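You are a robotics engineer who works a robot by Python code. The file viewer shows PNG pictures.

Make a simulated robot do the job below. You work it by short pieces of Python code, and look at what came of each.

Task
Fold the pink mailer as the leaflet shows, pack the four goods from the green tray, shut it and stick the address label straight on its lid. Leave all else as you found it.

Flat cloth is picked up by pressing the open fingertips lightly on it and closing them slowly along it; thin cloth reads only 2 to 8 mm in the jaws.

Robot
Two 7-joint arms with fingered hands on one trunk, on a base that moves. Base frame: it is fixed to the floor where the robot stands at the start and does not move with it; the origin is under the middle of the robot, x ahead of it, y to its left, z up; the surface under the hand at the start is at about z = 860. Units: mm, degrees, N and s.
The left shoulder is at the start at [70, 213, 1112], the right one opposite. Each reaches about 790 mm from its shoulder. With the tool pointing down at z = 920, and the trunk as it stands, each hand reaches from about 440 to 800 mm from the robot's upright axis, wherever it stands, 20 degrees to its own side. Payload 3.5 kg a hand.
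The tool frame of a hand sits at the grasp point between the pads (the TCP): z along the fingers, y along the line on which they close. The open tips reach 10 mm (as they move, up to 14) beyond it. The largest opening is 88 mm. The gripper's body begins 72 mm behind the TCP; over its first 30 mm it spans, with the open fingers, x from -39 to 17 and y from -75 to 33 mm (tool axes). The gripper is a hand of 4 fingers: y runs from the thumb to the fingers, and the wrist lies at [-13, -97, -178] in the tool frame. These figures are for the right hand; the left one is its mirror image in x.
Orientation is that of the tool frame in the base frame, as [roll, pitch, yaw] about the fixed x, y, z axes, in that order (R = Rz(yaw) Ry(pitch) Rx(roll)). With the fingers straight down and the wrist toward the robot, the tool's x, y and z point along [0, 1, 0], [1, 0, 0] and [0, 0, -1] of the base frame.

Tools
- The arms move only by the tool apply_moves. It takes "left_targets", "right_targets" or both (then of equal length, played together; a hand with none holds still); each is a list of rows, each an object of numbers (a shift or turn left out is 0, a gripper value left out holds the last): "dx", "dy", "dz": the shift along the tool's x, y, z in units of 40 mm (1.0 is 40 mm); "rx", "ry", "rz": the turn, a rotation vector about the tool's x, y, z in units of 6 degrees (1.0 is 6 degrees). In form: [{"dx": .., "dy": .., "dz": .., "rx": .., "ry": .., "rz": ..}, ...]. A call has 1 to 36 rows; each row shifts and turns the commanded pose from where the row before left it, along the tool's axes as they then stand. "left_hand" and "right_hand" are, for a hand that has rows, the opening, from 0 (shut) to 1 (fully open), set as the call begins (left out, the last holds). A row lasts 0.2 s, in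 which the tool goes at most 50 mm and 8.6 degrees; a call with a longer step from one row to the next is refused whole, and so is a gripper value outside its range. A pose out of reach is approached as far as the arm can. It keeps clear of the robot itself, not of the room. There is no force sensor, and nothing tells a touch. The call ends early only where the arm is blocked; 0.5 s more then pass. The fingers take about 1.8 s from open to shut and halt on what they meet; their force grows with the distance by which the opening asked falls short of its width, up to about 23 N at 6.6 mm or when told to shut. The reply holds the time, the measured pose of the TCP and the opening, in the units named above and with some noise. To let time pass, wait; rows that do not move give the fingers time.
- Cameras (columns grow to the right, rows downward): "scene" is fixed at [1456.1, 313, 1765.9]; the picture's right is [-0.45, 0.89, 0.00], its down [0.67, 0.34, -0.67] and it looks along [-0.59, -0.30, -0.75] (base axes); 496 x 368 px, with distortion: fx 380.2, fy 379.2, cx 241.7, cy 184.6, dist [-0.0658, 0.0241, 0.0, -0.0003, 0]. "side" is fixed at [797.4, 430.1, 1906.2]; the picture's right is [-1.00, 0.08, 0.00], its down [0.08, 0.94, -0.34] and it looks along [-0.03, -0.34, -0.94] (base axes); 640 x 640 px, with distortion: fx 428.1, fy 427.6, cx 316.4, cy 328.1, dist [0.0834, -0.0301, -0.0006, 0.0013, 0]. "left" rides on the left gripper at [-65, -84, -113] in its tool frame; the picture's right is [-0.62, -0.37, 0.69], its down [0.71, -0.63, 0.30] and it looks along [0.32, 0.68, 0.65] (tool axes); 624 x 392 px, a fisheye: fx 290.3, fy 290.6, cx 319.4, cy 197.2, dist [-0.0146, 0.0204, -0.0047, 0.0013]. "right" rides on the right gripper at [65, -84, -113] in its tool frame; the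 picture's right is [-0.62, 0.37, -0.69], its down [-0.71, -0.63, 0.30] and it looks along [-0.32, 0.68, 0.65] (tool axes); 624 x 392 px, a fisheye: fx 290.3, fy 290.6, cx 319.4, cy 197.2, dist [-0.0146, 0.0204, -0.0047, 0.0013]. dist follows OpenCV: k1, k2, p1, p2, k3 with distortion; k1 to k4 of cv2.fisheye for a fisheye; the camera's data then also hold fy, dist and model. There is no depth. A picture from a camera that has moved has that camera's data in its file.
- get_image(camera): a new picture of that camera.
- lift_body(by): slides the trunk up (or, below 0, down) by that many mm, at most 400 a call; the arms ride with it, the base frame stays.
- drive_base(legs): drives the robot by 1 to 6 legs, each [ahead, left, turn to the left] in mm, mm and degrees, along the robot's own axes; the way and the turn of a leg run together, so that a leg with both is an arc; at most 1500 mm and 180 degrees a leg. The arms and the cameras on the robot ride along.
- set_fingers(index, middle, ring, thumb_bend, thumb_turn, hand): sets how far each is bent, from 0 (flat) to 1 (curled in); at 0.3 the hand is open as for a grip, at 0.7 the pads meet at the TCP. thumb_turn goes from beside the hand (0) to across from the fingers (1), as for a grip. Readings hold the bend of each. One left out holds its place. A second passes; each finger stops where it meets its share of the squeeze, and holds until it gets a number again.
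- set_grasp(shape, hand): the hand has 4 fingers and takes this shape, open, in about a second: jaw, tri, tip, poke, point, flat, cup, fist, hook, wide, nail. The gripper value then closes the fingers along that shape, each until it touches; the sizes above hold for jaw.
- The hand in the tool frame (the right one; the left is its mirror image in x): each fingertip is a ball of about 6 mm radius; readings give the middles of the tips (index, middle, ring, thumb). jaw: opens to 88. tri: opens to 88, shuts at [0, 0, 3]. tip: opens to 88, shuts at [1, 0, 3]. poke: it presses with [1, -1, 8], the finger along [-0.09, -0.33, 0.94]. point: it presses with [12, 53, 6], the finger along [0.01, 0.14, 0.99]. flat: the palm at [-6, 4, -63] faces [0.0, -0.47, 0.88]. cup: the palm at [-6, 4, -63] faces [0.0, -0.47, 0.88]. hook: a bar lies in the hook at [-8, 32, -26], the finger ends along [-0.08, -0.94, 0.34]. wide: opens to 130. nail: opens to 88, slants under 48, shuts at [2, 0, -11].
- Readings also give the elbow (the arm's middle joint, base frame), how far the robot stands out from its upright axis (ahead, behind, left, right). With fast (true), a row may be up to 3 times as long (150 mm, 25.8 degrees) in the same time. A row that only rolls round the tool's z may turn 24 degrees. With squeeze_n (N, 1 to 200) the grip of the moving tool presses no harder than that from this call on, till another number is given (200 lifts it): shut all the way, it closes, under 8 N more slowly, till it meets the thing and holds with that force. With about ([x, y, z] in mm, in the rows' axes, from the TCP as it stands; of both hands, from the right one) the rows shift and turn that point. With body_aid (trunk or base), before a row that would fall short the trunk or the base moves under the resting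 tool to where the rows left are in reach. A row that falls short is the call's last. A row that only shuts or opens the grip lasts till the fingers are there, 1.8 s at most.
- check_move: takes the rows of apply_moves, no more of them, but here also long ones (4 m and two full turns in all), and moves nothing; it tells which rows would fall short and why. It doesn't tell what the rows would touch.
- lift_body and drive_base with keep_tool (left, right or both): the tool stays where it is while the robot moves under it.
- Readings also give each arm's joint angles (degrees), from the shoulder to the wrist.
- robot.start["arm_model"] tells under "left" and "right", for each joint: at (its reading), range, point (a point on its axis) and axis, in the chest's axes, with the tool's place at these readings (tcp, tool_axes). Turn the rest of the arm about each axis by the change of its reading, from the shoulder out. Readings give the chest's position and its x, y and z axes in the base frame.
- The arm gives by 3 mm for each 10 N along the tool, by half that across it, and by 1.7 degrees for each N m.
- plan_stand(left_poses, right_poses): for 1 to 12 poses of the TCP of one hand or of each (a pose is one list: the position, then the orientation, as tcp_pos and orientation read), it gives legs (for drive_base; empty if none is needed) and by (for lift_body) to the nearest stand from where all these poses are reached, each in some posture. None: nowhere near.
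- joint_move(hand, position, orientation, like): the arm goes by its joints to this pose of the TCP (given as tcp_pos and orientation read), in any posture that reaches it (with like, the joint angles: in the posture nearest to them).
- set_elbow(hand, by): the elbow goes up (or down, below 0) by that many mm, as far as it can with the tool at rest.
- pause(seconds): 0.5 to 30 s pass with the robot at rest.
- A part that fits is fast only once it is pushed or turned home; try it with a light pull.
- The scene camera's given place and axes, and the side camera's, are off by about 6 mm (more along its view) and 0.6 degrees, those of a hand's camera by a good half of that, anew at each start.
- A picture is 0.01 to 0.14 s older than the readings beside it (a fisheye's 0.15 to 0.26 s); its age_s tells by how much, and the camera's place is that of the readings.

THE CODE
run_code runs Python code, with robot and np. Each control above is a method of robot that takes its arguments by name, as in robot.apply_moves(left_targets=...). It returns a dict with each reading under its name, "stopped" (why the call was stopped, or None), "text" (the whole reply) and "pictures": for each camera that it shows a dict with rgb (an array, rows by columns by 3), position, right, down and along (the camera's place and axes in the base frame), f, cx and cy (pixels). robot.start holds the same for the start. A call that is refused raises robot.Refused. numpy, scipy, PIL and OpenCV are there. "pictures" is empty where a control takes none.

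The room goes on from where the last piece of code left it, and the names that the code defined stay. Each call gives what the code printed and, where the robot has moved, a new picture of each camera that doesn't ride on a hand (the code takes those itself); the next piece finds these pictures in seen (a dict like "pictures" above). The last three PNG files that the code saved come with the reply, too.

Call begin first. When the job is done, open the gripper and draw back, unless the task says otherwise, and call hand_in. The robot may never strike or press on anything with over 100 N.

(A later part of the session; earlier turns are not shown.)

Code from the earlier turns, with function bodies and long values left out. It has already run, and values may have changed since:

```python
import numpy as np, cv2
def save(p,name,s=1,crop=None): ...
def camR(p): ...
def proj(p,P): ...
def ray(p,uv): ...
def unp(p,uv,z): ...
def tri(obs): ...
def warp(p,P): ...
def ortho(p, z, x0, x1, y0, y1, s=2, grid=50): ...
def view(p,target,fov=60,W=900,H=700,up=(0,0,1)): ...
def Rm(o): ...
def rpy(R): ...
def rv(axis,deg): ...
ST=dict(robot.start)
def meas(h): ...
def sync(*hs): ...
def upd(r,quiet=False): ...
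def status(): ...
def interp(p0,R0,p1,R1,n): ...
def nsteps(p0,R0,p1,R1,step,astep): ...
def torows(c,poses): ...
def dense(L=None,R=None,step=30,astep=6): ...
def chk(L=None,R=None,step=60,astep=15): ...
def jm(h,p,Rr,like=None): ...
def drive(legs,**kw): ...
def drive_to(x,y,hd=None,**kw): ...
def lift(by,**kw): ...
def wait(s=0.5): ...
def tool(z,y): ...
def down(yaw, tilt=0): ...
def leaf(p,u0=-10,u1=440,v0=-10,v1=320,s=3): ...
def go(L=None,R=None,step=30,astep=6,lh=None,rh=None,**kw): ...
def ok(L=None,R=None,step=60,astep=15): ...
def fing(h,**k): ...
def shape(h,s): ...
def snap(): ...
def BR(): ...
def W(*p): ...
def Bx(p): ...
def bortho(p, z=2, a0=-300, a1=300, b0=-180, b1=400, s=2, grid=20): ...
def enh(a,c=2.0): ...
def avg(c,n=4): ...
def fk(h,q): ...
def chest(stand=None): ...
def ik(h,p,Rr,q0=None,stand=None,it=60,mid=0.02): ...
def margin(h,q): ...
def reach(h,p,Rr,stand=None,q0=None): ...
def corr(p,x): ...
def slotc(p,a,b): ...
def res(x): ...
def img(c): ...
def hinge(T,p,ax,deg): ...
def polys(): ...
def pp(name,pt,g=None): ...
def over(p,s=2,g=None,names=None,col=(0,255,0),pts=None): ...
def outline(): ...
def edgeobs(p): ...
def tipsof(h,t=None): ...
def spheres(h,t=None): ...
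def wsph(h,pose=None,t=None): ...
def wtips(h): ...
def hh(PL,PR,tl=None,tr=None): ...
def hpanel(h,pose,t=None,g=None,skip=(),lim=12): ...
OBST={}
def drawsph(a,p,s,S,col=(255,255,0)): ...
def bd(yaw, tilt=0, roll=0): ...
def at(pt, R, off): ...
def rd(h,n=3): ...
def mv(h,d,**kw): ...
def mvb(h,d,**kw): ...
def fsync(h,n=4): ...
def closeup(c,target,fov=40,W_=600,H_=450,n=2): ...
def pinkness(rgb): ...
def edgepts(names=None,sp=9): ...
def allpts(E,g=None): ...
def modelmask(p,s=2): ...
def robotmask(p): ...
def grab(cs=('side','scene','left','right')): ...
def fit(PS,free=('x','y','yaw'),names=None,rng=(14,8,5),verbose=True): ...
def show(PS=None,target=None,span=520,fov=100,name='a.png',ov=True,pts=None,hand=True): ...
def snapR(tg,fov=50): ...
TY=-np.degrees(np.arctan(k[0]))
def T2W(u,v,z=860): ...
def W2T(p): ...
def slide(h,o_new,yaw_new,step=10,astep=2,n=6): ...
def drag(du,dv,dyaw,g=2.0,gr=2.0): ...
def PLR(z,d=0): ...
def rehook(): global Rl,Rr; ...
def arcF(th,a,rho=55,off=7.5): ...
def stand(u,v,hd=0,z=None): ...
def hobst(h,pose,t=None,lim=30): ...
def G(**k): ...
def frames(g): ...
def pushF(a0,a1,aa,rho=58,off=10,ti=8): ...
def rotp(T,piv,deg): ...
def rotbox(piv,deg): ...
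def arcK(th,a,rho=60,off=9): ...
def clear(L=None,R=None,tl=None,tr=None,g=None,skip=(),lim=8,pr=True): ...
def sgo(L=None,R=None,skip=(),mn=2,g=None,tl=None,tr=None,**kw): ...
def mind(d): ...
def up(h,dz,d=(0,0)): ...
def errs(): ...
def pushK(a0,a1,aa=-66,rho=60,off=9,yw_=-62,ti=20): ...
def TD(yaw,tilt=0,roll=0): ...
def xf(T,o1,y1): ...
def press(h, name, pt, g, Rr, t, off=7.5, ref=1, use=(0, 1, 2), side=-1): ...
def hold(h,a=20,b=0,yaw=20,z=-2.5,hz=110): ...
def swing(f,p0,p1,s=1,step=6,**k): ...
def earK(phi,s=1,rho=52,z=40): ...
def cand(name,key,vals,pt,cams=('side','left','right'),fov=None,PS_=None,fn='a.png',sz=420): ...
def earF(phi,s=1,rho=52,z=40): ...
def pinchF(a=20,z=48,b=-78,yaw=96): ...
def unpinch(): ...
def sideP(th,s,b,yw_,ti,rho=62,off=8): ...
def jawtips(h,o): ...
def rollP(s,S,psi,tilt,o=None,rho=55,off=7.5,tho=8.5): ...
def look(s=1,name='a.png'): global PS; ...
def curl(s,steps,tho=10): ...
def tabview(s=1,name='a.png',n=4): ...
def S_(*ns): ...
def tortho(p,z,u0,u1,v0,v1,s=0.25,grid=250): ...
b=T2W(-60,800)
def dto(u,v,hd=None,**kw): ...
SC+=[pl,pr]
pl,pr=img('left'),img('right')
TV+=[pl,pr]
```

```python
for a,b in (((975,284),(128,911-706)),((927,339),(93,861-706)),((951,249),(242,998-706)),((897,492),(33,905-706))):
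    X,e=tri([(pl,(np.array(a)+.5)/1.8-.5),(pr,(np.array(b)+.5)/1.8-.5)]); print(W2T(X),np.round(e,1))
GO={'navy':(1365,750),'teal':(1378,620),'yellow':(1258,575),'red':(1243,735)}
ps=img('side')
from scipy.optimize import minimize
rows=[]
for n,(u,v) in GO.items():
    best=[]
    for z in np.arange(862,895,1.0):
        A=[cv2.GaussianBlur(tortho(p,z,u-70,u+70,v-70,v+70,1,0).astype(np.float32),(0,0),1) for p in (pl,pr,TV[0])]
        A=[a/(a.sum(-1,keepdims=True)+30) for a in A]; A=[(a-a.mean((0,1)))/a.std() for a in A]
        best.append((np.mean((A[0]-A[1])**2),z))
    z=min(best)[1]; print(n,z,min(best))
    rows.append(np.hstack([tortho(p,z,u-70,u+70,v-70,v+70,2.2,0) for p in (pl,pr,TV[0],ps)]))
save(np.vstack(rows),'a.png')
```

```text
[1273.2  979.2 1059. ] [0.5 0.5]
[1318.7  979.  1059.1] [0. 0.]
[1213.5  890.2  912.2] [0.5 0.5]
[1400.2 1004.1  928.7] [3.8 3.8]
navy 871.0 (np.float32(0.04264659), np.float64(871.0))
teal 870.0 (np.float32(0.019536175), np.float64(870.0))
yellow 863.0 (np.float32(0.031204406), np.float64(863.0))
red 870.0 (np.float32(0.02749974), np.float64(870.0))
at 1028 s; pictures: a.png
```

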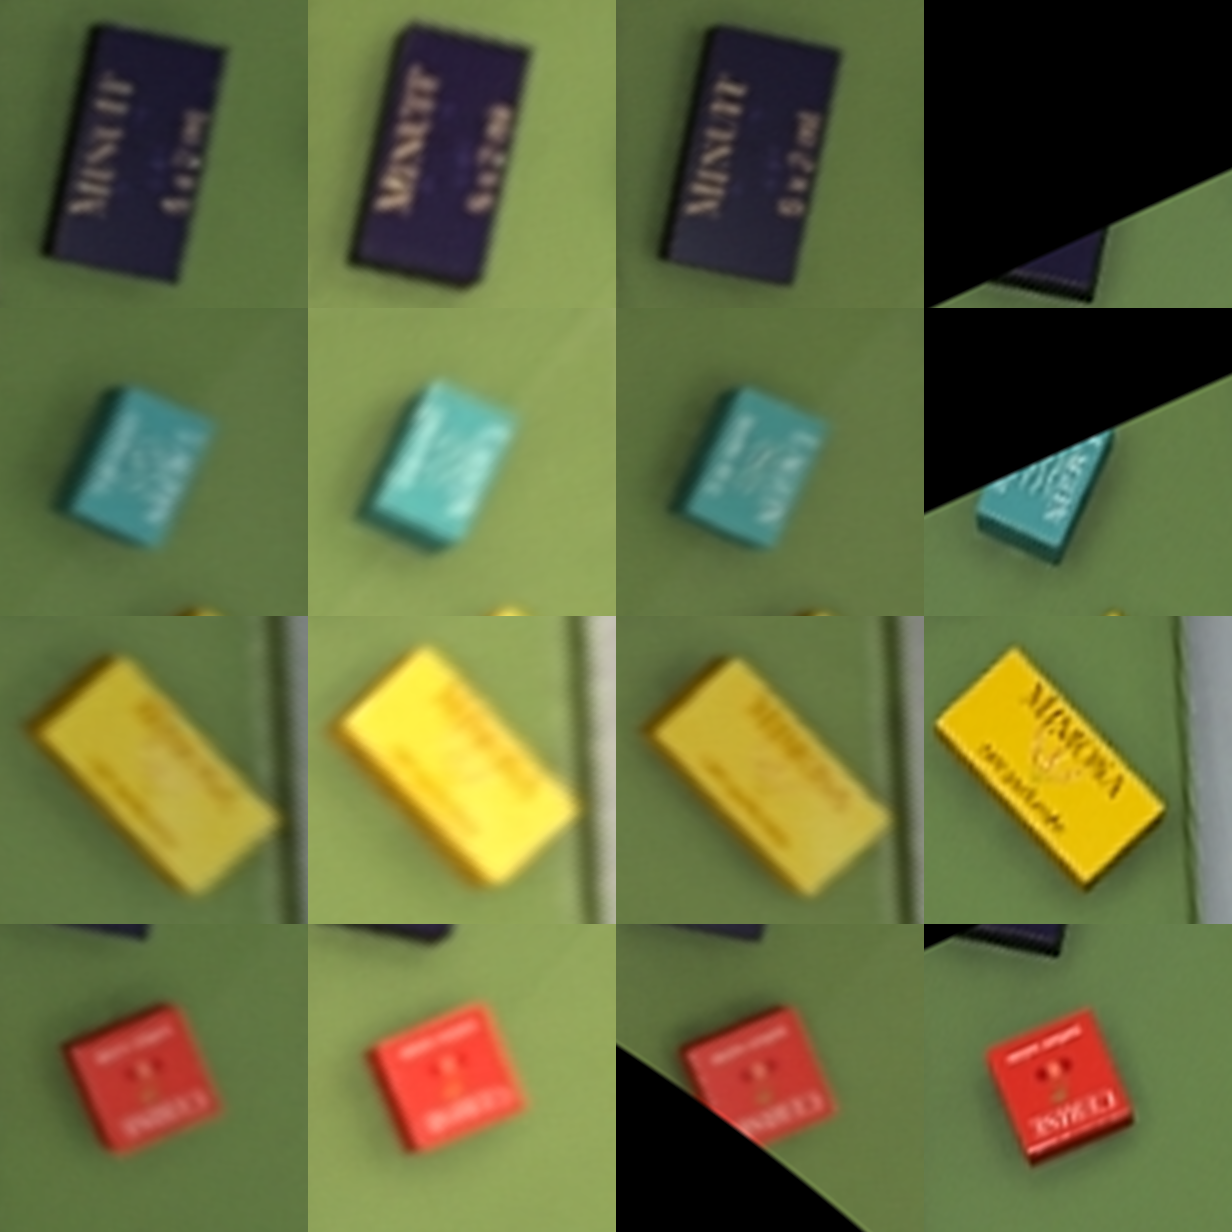

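```python
def addob(n,u,v,hu,hv,zt,yaw=0):
    b=T2W(u,v); OBST[n]=(b[0],b[1],TY+yaw,hu,hv,zt)
addob('post',1296,985,36,18,1064); addob('stand',1296,1070,42,85,975); addob('pink',1213,885,28,28,917); addob('rack',1447,895,108,48,895)
addob('vials',1480,1065,110,85,935); addob('plank',1075,1045,145,100,878); addob('rods',830,1045,90,110,890); addob('case',620,1080,110,80,920); addob('bots',640,900,150,90,925)
OBST['glass']=OBST['glass'][:5]+(965,)
b=T2W(1032,541); OBST['table']=(b[0],b[1],TY,577,623,860)
# the organ sign leans back: split it in steps
del OBST['organ']
for i,(v0,zt) in enumerate(((482,920),(455,980),(425,1040),(395,1100),(370,1145))): addob('organ%d'%i,1350,(v0+300)/2,228,(v0-300)/2,zt)
def armclear(h,q=None,st=None):
    c,C=chest(st); P=fk(h,ST[h+'_joint angles'] if q is None else q)[2]@C.T+c
    S=np.array([np.r_[P[i]*(1-t)+P[j]*t,52] for i,j in((1,3),(3,4),(4,6)) for t in np.linspace(0,1,10)]); out={}
    for n,(x,y,yaw,hx,hy,zt) in OBST.items():
        Y=(S[:,:3]-[x,y,0])@rv([0,0,1],yaw)
        d=np.linalg.norm(np.c_[np.maximum(np.abs(Y[:,0])-hx,0),np.maximum(np.abs(Y[:,1])-hy,0),np.maximum(Y[:,2]-zt,0)],axis=1)-S[:,3]
        if d.min()<90: out[n]=round(float(d.min()))
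    return out
GP={'navy':('left',1365,752,-100),'teal':('left',1378,622,-114),'yellow':('right',1258,577,-47),'red':('right',1243,737,-67)}
for su,sv,z in ((1200,1300,1200),(1230,1260,1200),(1230,1260,1270),(1200,1300,1130)):
    st=stand(su,sv,-90,z); print(su,sv,z)
    for n,(h,u,v,yw) in GP.items():
        m,q=reach(h,T2W(u,v,872),TD(yw),st,ST[h+'_joint angles']); print('  ',n,round(m),q.round(),armclear(h,q,st),hobst(h,(T2W(u,v,872),TD(yw))))
```

```text
1200 1300 1200
   navy 43 [104.  34.  47. 101.  31.  25. -40.] {'rack': 64} {'table': (2.4, 8)}
   teal 44 [ 94.  21.  47.  55.  20. -11. -62.] {} {'table': (2.4, 8)}
   yellow -130 [ 79. -17.   9.  15.  -9. -50. -27.] {'white': 89, 'glass': 8, 'table': 59} {'table': (2.2, 8)}
   red 24 [ 99.   1.  53.  80.  35.  16. -33.] {'glass': 34, 'pink': 59} {'table': (2.2, 8)}
1230 1260 1200
   navy 34 [105.  32.  48. 110.  36.  32. -31.] {'rack': 64} {'table': (2.4, 8)}
   teal 47 [ 98.  24.  48.  72.  22.   1. -58.] {} {'table': (2.4, 8)}
   yellow 7 [ 79. -15.  20.   9.   0. -39. -39.] {'white': 72, 'glass': 33} {'table': (2.2, 8)}
   red 31 [101.   8.  53.  95.  36.  24. -30.] {'glass': 34, 'pink': 59} {'table': (2.2, 8)}
1230 1260 1270
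   navy 42 [ 94.  29.  45. 102.  25.  36. -38.] {'rack': 64} {'table': (2.4, 8)}
   teal 44 [ 88.  21.  47.  62.  16.   1. -60.] {} {'table': (2.4, 8)}
   yellow -60 [ 75. -13.  25.  18.   1. -34. -45.] {'white': 86, 'glass': 33, 'table': 87} {'table': (2.2, 8)}
   red 29 [ 91.   6.  49.  86.  29.  27. -36.] {'glass': 34, 'pink': 59} {'table': (2.2, 8)}
1200 1300 1130
   navy 38 [114.  36.  49. 106.  40.  19. -35.] {'post': 84, 'rack': 64} {'table': (2.4, 8)}
   teal 46 [103.  23.  49.  62.  27. -13. -61.] {} {'table': (2.4, 8)}
   yellow -263 [ 69. -21.  19.   4.  12. -74. -44.] {'glass': -36, 'table': -50, 'pink': 5, 'plank': 61} {'table': (2.2, 8)}
   red 26 [108.   3.  57.  85.  41.  11. -30.] {'glass': 34, 'pink': 59} {'table': (2.2, 8)}
at 1028 s; pictures: none, as the robot has not moved
```

```python
for su,sv,hd,z in ((1200,1280,-75,1200),(1180,1270,-70,1200),(1200,1260,-70,1230)):
    st=stand(su,sv,hd,z); print(su,sv,hd,z)
    for n,(h,u,v,yw) in GP.items():
        m,q=reach(h,T2W(u,v,872),TD(yw),st,ST[h+'_joint angles']); m2,q2=reach(h,T2W(u,v,1120),TD(yw),st,ST[h+'_joint angles']); print('  ',n,round(m),q.round(),armclear(h,q,st),round(m2))
save(np.hstack([seen['side']['rgb'][300:,:320].repeat(2,0).repeat(2,1)]),'a.png')
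```

```text
1200 1280 -75 1200
   navy 38 [100.  15.  52.  91.  31.  19. -41.] {'post': 85, 'rack': 64} 35
   teal 17 [ 86.  -6.  46.  29.  21. -24. -63.] {} 18
   yellow 34 [ 91.  11.  47.  44.  20. -17. -61.] {'white': 71, 'glass': 38} 33
   red 42 [104.  22.  49. 102.  39.  29. -24.] {'glass': 34, 'pink': 59} 25
1180 1270 -70 1200
   navy 35 [100.  12.  53.  89.  30.  17. -45.] {'post': 82, 'rack': 64} 36
   teal 9 [ 82. -14.  31.  16.  10. -34. -52.] {'post': 59} 11
   yellow 42 [ 94.  19.  47.  56.  21.  -9. -59.] {'white': 71, 'glass': 38} 41
   red 38 [105.  25.  48. 106.  42.  32. -18.] {'glass': 34, 'pink': 59} 22
1200 1260 -70 1230
   navy 32 [ 95.   9.  53.  88.  29.  21. -44.] {'post': 87, 'rack': 64} 36
   teal 8 [ 79. -15.  38.  18.  15. -29. -59.] {'post': 77} 15
   yellow 45 [ 92.  22.  46.  59.  18.  -6. -60.] {'white': 71, 'glass': 39} 43
   red 36 [101.  28.  46. 108.  37.  36. -22.] {'glass': 34, 'pink': 59} 22
at 1028 s; pictures: a.png
```

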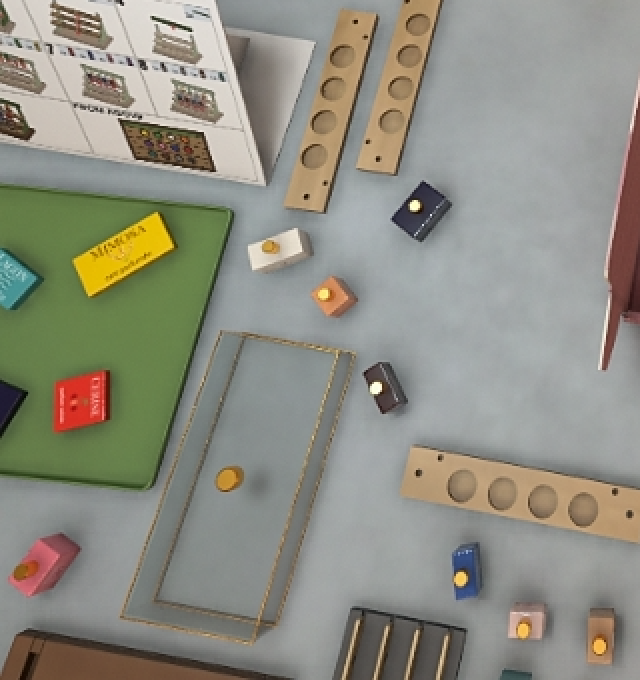

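```python
dto(1200,1450,-77); dto(1200,1285)
sgo(L=[(T2W(1450,720,1150),TD(-100,0))],R=[(T2W(1130,640,1150),TD(-60,0))],step=30,lh=0.95,rh=0.9)
lift(1200-ST['chest position'][2]); wait(1)
print(armclear('left'),armclear('right')); status()
def avgimg(c,n=3):
    p=img(c); p['rgb']=np.mean([p['rgb']]+[img(c)['rgb'] for i in range(n-1)],0).astype(np.uint8); return p
pl,pr=avgimg('left'),avgimg('right'); TV+=[pl,pr]
save(np.hstack([tortho(p,874,1120,1490,490,860,1.8,50) for p in (pl,pr)]),'a.png')
```

```text
base [1536.0, 1090.1, -92.0]
  table uv [1202.8 1449.4] -77.1 None
base [1486.8, 934.2, -91.9]
  table uv [1195.5 1286.1] -77.0 None
{} {}
left [1585.4  322.5 1079. ] [-179.9    0.1  -24.6] gap 80.2 err [ 1.7 -0.2 -2.1] j [125  27  57  88  45  -8 -47] elb [1802  619 1343]
right [1256.6  325.3 1079.9] [179.8   0.   15.2] gap 79.8 err [ 1.9  0.5 -0.1] j [125  37  55  86  46  -8 -54] elb [1103  666 1332]
base [1486.9, 934.3, -91.9] chest [1487.0, 929.1, 1201.7] t 1038.5
at 1039 s; pictures: scene, side, a.png
```

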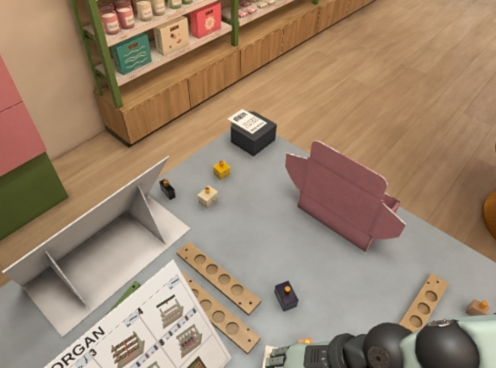

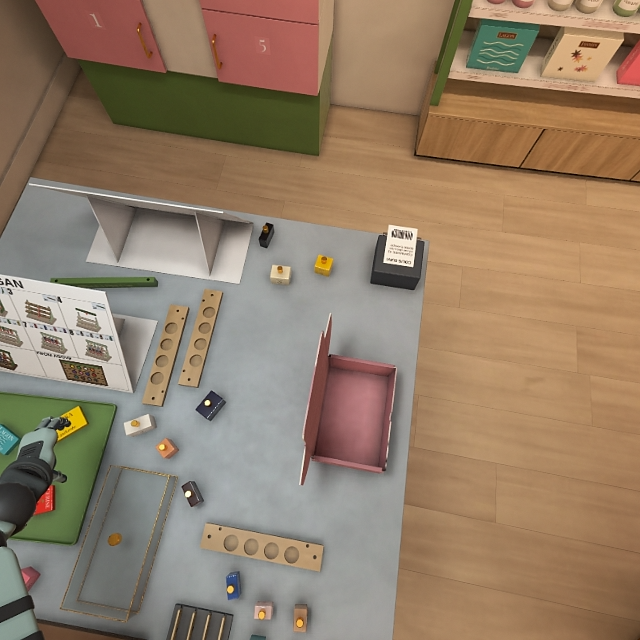

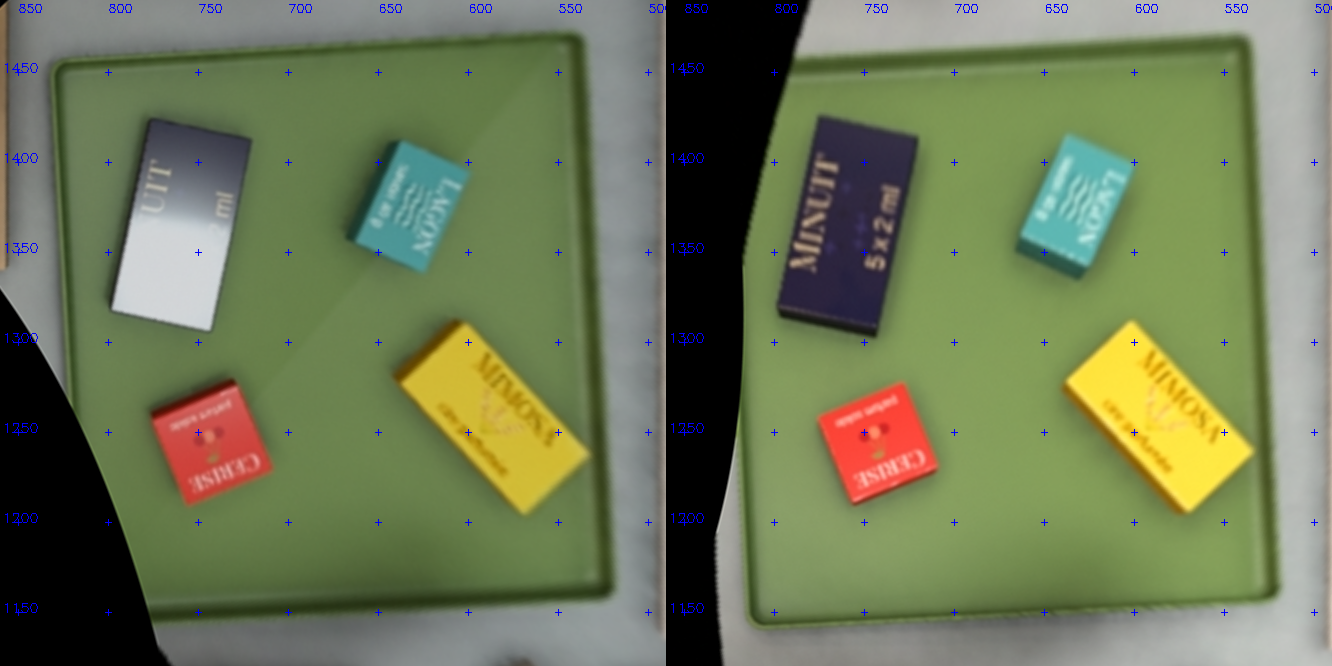

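```python
GP={'navy':('left',1366,759,-101.6,58,109,11),'teal':('left',1377.5,631.5,-115,41.5,61.4,14),'yellow':('right',1258.5,585.3,-47.7,49.6,101.4,11),'red':('right',1243.8,742,-67.6,51,51,12)}
def gpose(n,z,sh=5):
    h,u,v,yw,w,l,t=GP[n]; R_=TD(yw); return (T2W(u,v,z)+R_@np.array([sh if h=='right' else -sh,0,0]),R_)
def gview(n,name='a.png'):
    h,u,v,yw,w,l,t=GP[n]; o='left' if h=='right' else 'right'; ims=[]
    C=np.array([T2W(u,v,863.5+t)+TD(yw)@np.array([i*l/2,j*w/2,0]) for i,j in((1,1),(1,-1),(-1,-1),(-1,1))])
    for c in (h,o):
        p=avgimg(c,2); vv=view(p,T2W(u,v,875),np.degrees(2*np.arctan(95/np.linalg.norm(p['position']-T2W(u,v,875)))),620,520); a=vv['rgb'].copy()
        for q in np.vstack([C,wtips(h)]): cv2.drawMarker(a,tuple(np.round(proj(vv,q)).astype(int).tolist()),(0,255,255),cv2.MARKER_CROSS,9,1)
        ims.append(a)
    save(np.hstack(ims),name)
sgo(R=[(T2W(1110,660,1080),TD(-60,0))],step=30)
sgo(L=[gpose('navy',1000)],step=25,lh=0.85); wait(); print(armclear('left'))
sgo(L=[gpose('navy',930)],step=15); wait(); print(armclear('left'))
sgo(L=[gpose('navy',885)],step=10); wait(); print(armclear('left'),errs(),ST['left_finger_gap'],W2T(wtips('left')[1]))
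gview('navy')
```

```text
{}
{}
{'post': 81, 'rack': 76} {'left': [3.5, 0.3, -1.5], 'right': [2.0, 1.9, -0.4]} 77.7 [1364.2  716.9  880.1]
at 1046 s; pictures: scene, side, a.png
```

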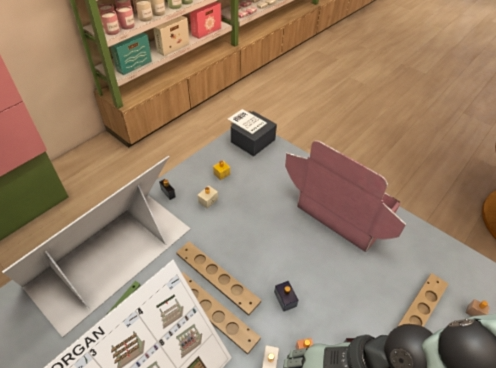

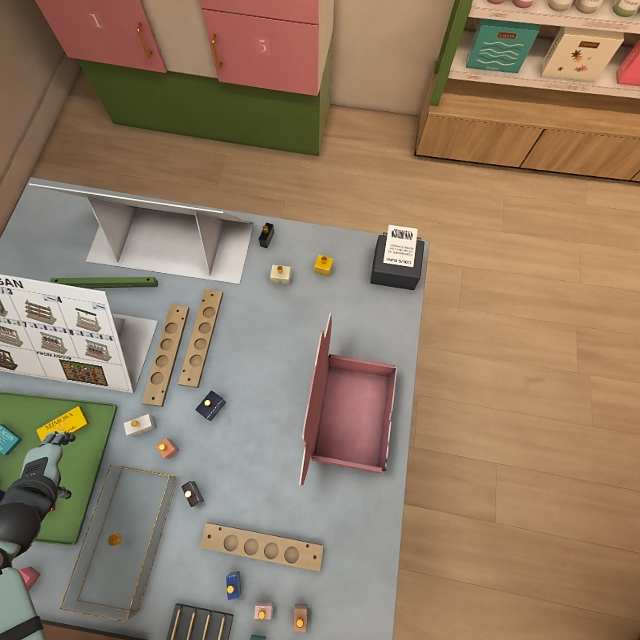

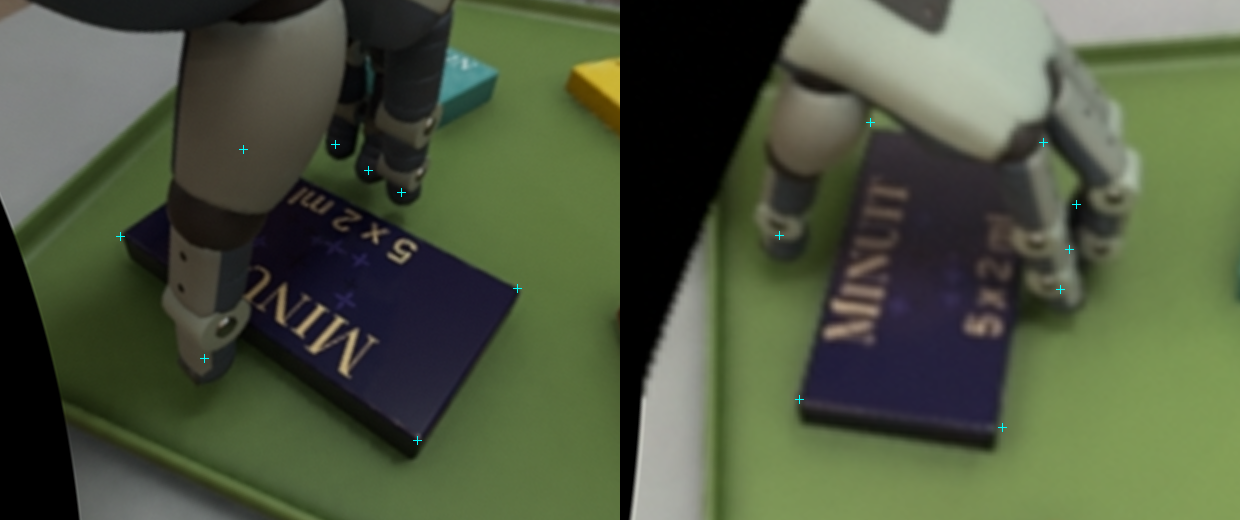

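```python
def feel(h,f,zs):
    for z in zs:
        go(**{h[0].upper():f(z)},step=3); wait(0.5); zz=[]
        for i in range(3): wait(0.5) if i else None; zz.append(meas(h)[0][2])
        print(z,'meas',round(np.mean(zz),1),'tips z',wtips(h)[:,2].round(1),np.round(np.array(ST[h+'_fingertips'])[:,2],1))
feel('left',lambda z:gpose('navy',z),(879,876,874.5,873))
gview('navy')
```

```text
879 meas 878.4 tips z [873.5 875.  878.9 875.7] [ 4.9  3.4 -0.4  2.7]
876 meas 875.1 tips z [870.3 871.8 875.7 872.5] [ 4.9  3.4 -0.4  2.7]
874.5 meas 873.5 tips z [870.1 870.1 874.  870.8] [ 3.4  3.4 -0.4  2.7]
873 meas 873.4 tips z [870.  870.6 874.1 870.4] [ 3.4  2.9 -0.4  2.7]
at 1054 s; pictures: scene, side, a.png
```

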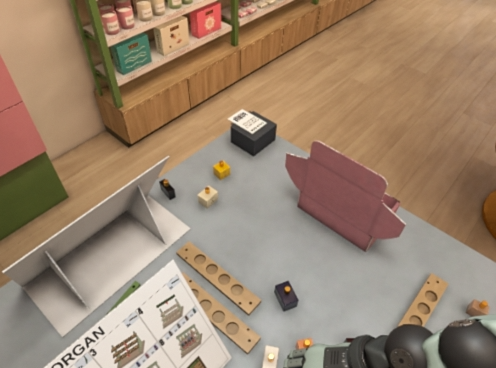

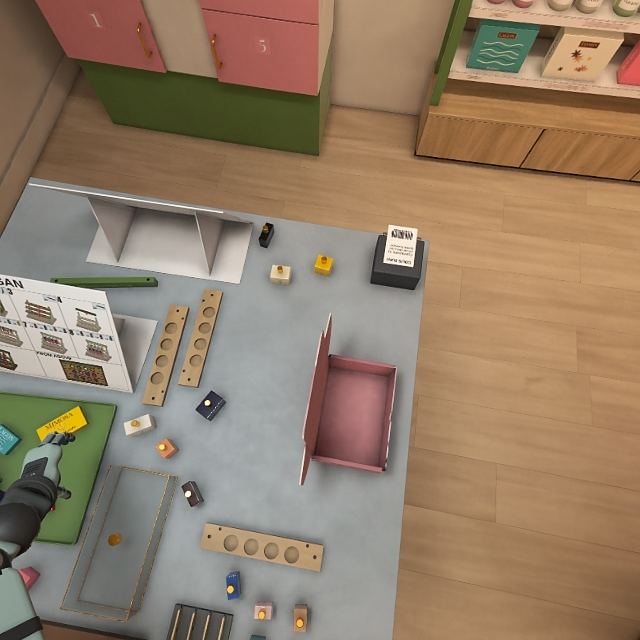

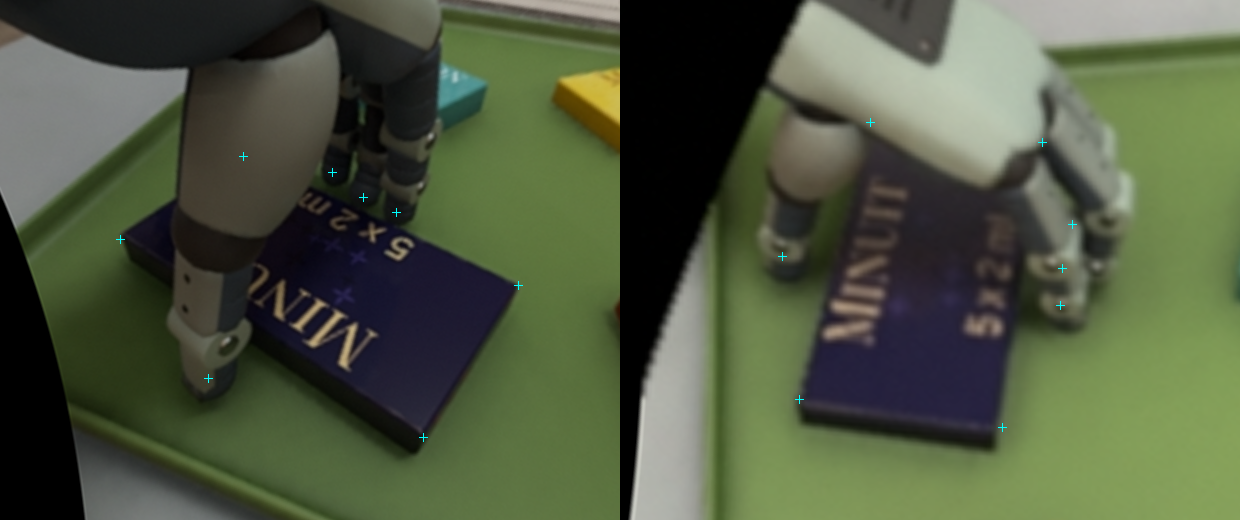

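```python
go(L=gpose('navy',874.5),step=3); go(L=(None,None),lh=0.0,squeeze_n=10); wait(1)
print(ST['left_finger_gap'],np.array(ST['left_fingertips']),errs()['left'])
go(L=gpose('navy',900),step=6); wait(0.5); print(ST['left_finger_gap'],np.array(ST['left_fingertips']))
gview('navy')
```

```text
53.1 [[ -4.4  31.1   2.8]
 [  8.6  30.4   2.8]
 [ 23.3  31.    0. ]
 [ -0.1 -35.2   2.6]] [3.9, -0.2, -1.0]
53.1 [[ -4.4  31.1   2.8]
 [  8.6  30.4   2.8]
 [ 23.3  31.    0. ]
 [ -0.1 -35.2   2.6]]
at 1059 s; pictures: scene, side, a.png
```

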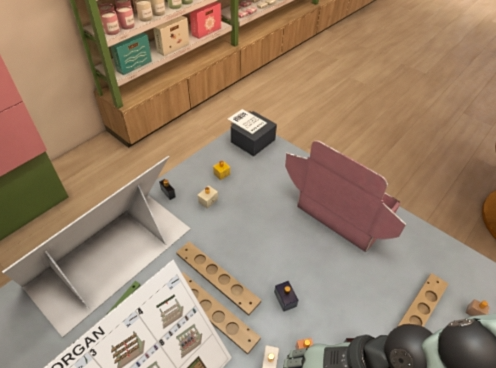

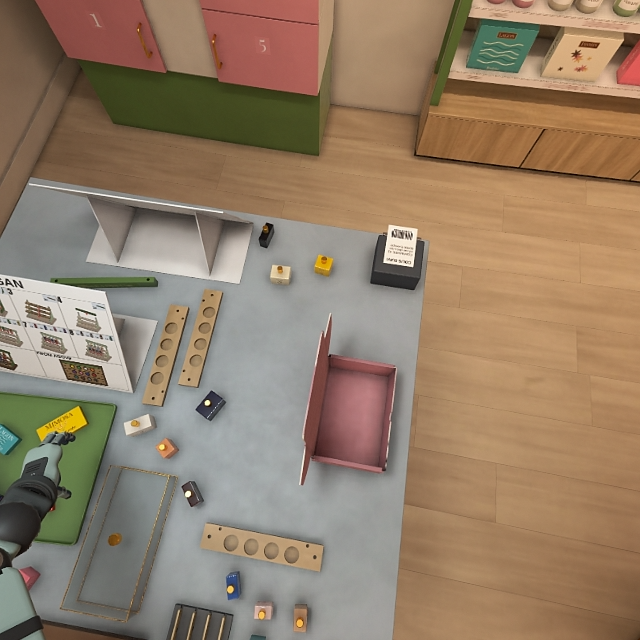

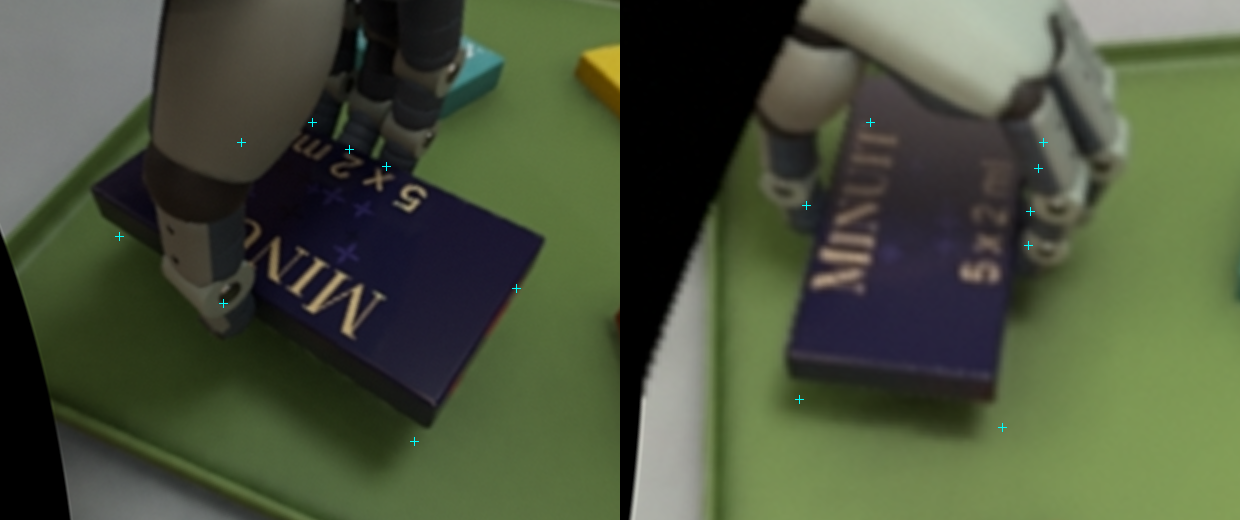

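```python
sgo(L=[gpose('navy',1000),(T2W(1470,740,1100),TD(-100))],step=15); print(ST['left_finger_gap'])
sgo(R=[gpose('yellow',1030),gpose('yellow',940)],step=20,rh=0.76); wait(); print(armclear('right'))
sgo(R=[gpose('yellow',886)],step=10); wait(); print(armclear('right'),errs(),ST['right_finger_gap'],[W2T(t) for t in wtips('right')])
gview('yellow')
```

```text
52.8
{'glass': 83}
{'white': 90, 'glass': 45} {'left': [3.4, -0.2, -0.9], 'right': [1.3, 2.5, -1.5]} 66.4 [array([1292.3,  566.8,  880.4]), array([1282.4,  556.5,  881.3]), array([1272.3,  545.7,  884.2]), array([1235.6,  620.9,  882.7])]
at 1070 s; pictures: scene, side, a.png
```

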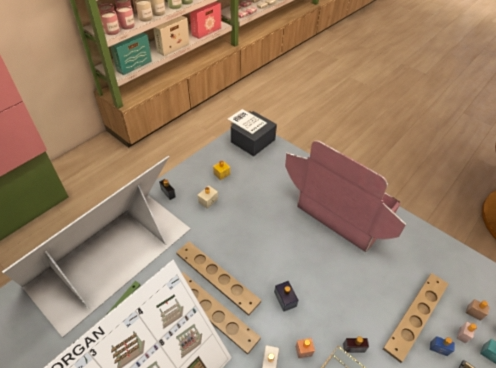

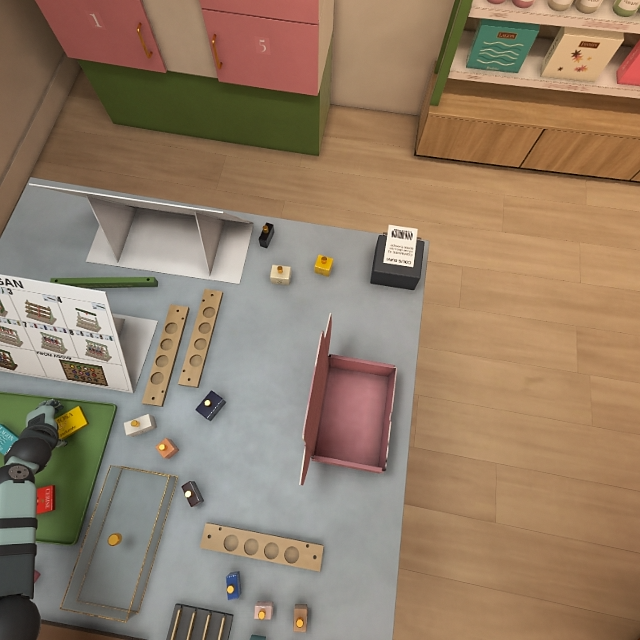

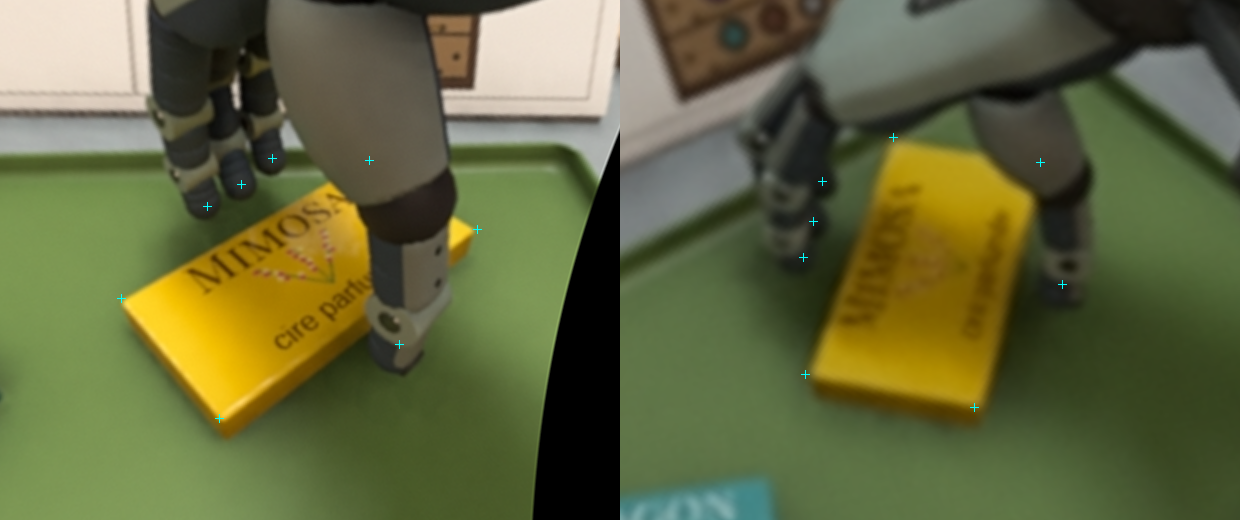

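```python
feel('right',lambda z:gpose('yellow',z),(878,875.5,874.5))
go(R=(None,None),rh=0.0,squeeze_n=10); wait(1)
print(ST['right_finger_gap'],np.array(ST['right_fingertips']),errs()['right'])
go(R=gpose('yellow',900),step=6); wait(0.5); print(ST['right_finger_gap'],np.array(ST['right_fingertips']),ST['left_finger_gap'])
gview('yellow')
```

```text
878 meas 877.0 tips z [873.  873.9 876.8 875.3] [4.1 3.1 0.1 1.9]
875.5 meas 873.8 tips z [869.7 871.2 873.5 871.7] [4.1 2.5 0.1 1.9]
874.5 meas 873.7 tips z [869.9 870.3 873.7 871.9] [4.1 3.6 0.1 1.9]
45.4 [[  4.3  29.2   2.8]
 [ -9.7  30.5   2.7]
 [-23.7  28.4  -0.7]
 [  0.8 -28.4   3.1]] [2.0, 0.7, -1.0]
45.0 [[  4.3  29.2   2.8]
 [ -9.5  29.8   3.5]
 [-23.2  29.9  -0.4]
 [  0.3 -27.6   3.4]] 52.2
at 1081 s; pictures: scene, side, a.png
```

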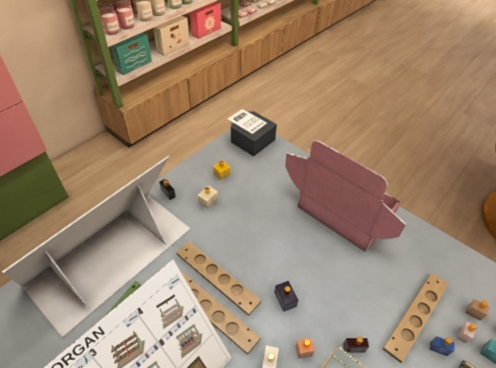

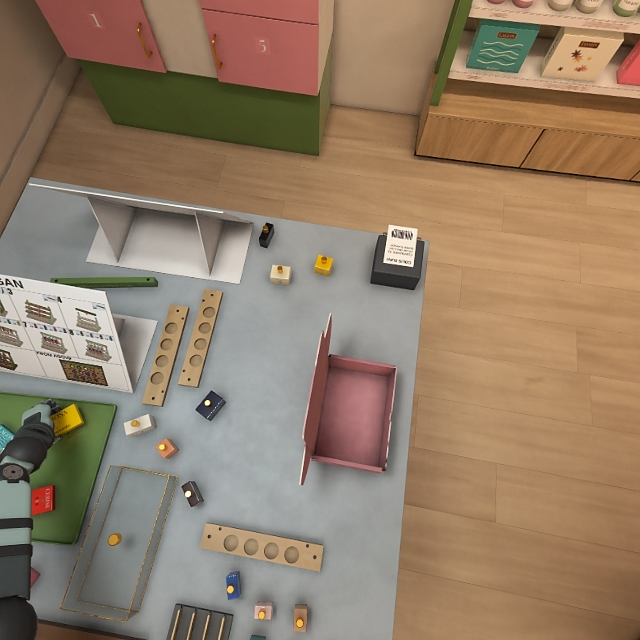

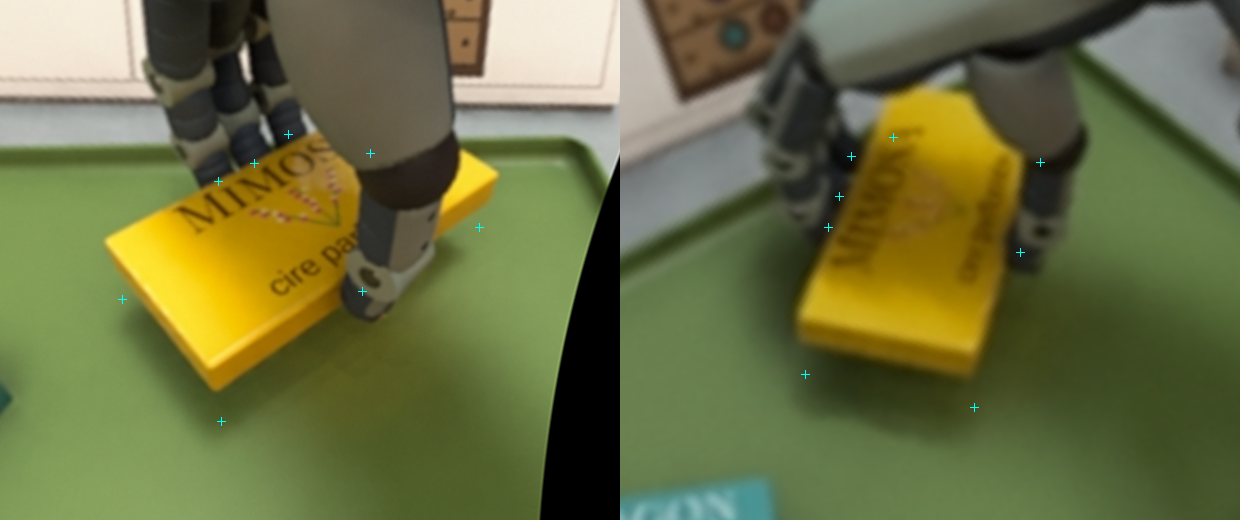

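```python
def rp(ahead,left,z,yaw,tilt=0):
    x,y,hd=ST['robot x, y, heading']; return (np.array([x,y,0])+rv([0,0,1],hd)@np.array([ahead,left,z],float),down(hd+yaw,tilt))
def heldview(name='a.png'):
    ims=[]
    for h in('left','right'):
        p=img(h); P,R_=meas(h); ims.append(view(p,P,62,560,460)['rgb']); print(h,ST[h+'_finger_gap'],np.round(ST[h+'_fingertips'],1).tolist())
    save(np.hstack(ims),name)
sgo(R=[gpose('yellow',1050)],step=15)
sgo(L=[rp(520,200,1150,-25)],R=[rp(520,-200,1150,25)],step=15,astep=4)
lift(70); wait(0.5); status(); heldview()
```

```text
left [1672.8  408.8 1218.7] [-179.9   -0.1  -27.2] gap 55.6 err [0.6 0.7 0.4] j [143  48  56 106  55 -14 -52] elb [1894  701 1433]
right [1270.9  423.6 1218.9] [-179.8   -0.3   22.9] gap 44.7 err [-0.3  0.   0.1] j [141  47  59 106  56 -14 -51] elb [1067  730 1430]
base [1486.9, 934.3, -91.9] chest [1487.9, 931.0, 1271.7] t 1090.0
left 55.6 [[-5.8, 30.1, 3.4], [9.9, 30.3, 3.1], [23.0, 31.5, -0.5], [0.3, -35.9, 3.6]]
right 44.7 [[5.9, 28.8, 3.5], [-8.9, 29.9, 3.4], [-23.1, 29.7, 1.6], [0.3, -27.6, 3.4]]
at 1090 s; pictures: scene, side, a.png
```

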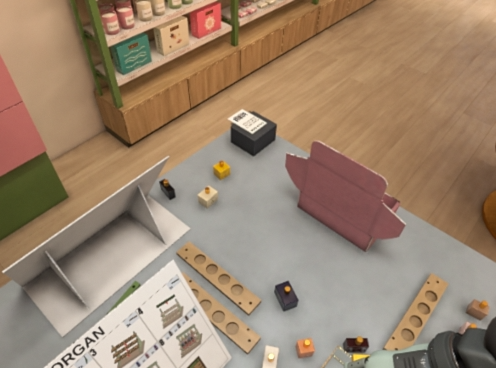

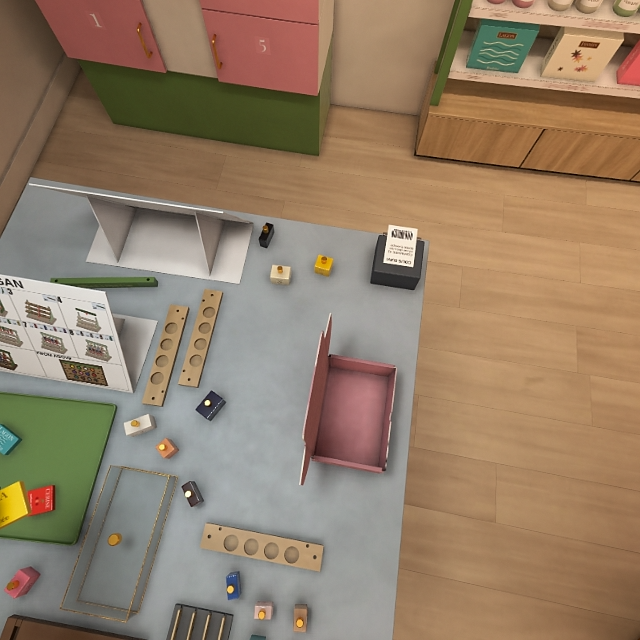

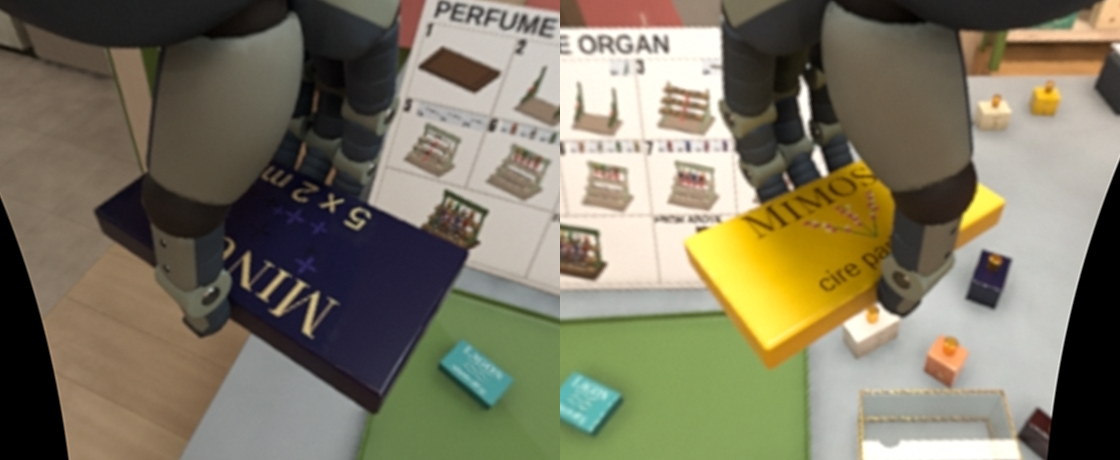

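```python
dto(1180,1580,-90); print(ST['left_finger_gap'],ST['right_finger_gap'])
dto(20,1580,0); print(ST['left_finger_gap'],ST['right_finger_gap'])
dto(20,450); wait(0.5); heldview('b.png')
PS=grab(); fit(PS,free=('x','y','yaw')); show(PS,W(0,0,60),420,'a.png')
```

```text
base [1552.5, 1224.5, -105.2]
  table uv [1184.1 1583.5] -90.3 None
52.9 44.8
base [443.3, 1515.7, -14.8]
  table uv [  37.3 1578.8] 0.1 None
52.5 44.7
base [128.8, 424.1, -15.2]
  table uv [ 15. 443.] -0.3 None
left 51.7 [[-5.2, 31.2, 4.3], [10.0, 31.6, 3.0], [23.0, 31.5, -0.5], [0.4, -35.3, 1.7]]
right 44.7 [[4.8, 29.6, 3.0], [-9.5, 28.4, 2.8], [-22.8, 29.3, 1.4], [0.3, -28.4, 2.7]]
fit {'x': (691.0, 0.2), 'y': (279.9, 0.2), 'yaw': (-105.2, 0.1)} n [196, 187, 189, 191] med 0.45
at 1111 s; pictures: scene, side, b.png, a.png
```

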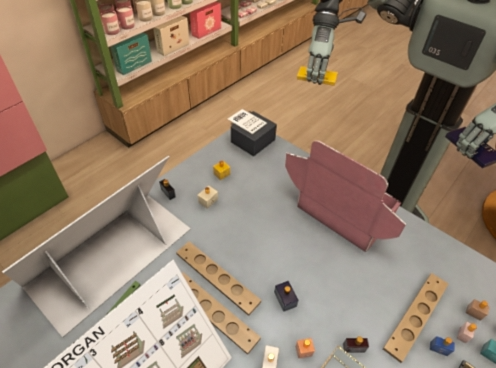

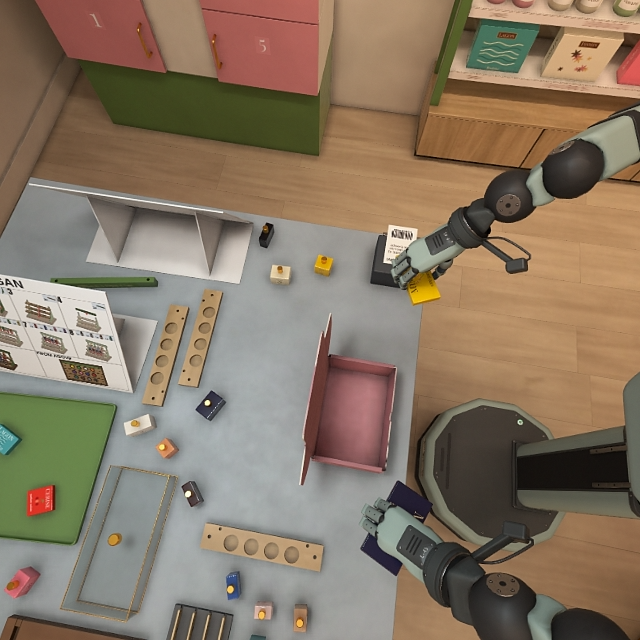

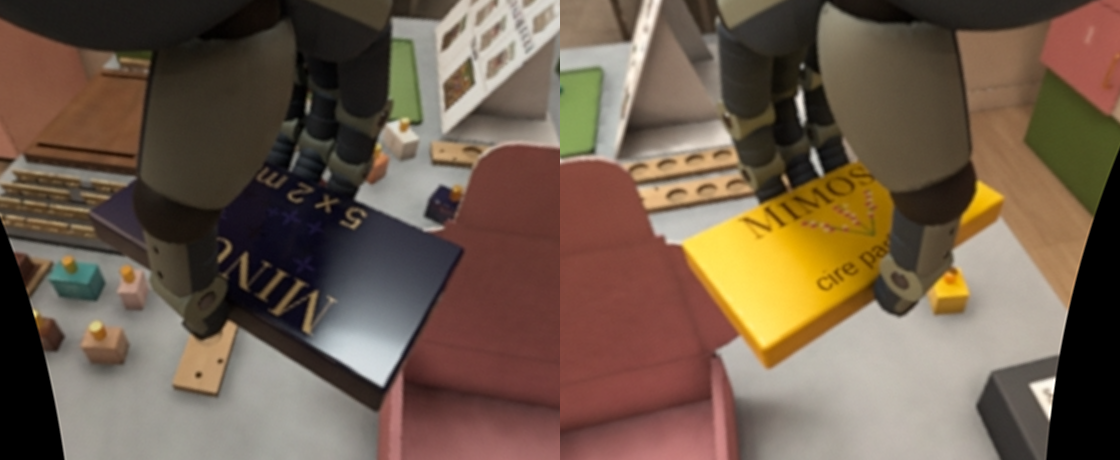

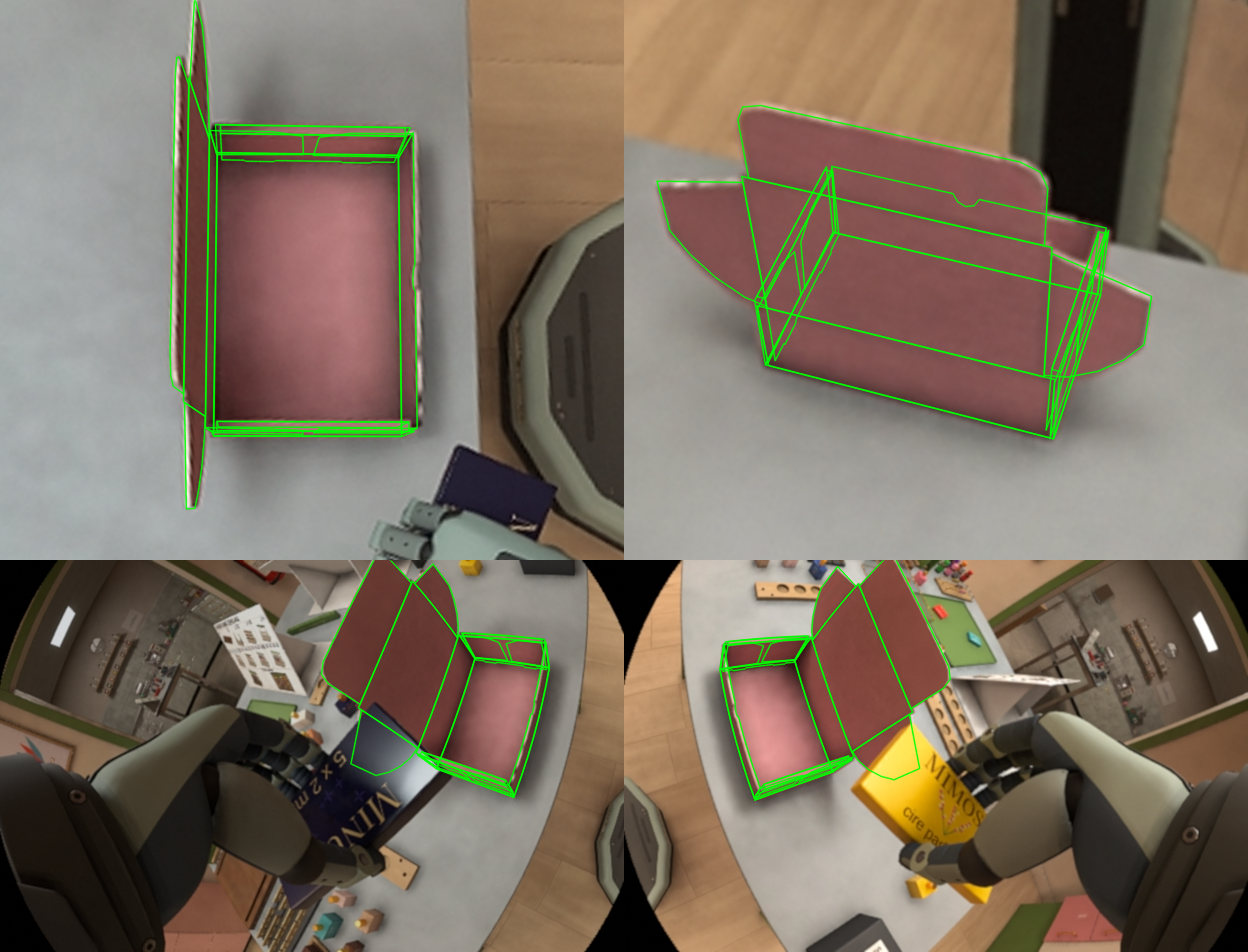

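```python
sgo(L=[rp(500,230,1200,-50)],R=[rp(480,-260,1200,35)],step=15,astep=4)
lift(1160-ST['chest position'][2]); wait(0.5)
def ppose(h,a,b,z,cx=2,cy=-1): 
    return at((a,b,z),bd(0 if h=='left' else 180,0),(cx if h=='left' else -cx,cy,0))
sgo(L=[ppose('left',-70,-30,190),ppose('left',-42,2,120),ppose('left',-42,2,100)],step=15,astep=4); wait(); print(errs())
PS=grab(); show(PS,W(0,0,60),380,'a.png'); heldview('b.png')
```

```text
{'left': [0.2, 1.0, -1.5], 'right': [0.7, 0.5, -1.8]}
left 51.3 [[-5.3, 30.7, 3.2], [8.8, 30.4, 2.6], [22.8, 27.3, -0.2], [-0.2, -34.8, 2.8]]
right 44.6 [[4.8, 29.6, 3.0], [-9.5, 28.4, 2.8], [-22.8, 29.3, 1.4], [0.4, -28.0, 2.3]]
at 1121 s; pictures: scene, side, a.png, b.png
```

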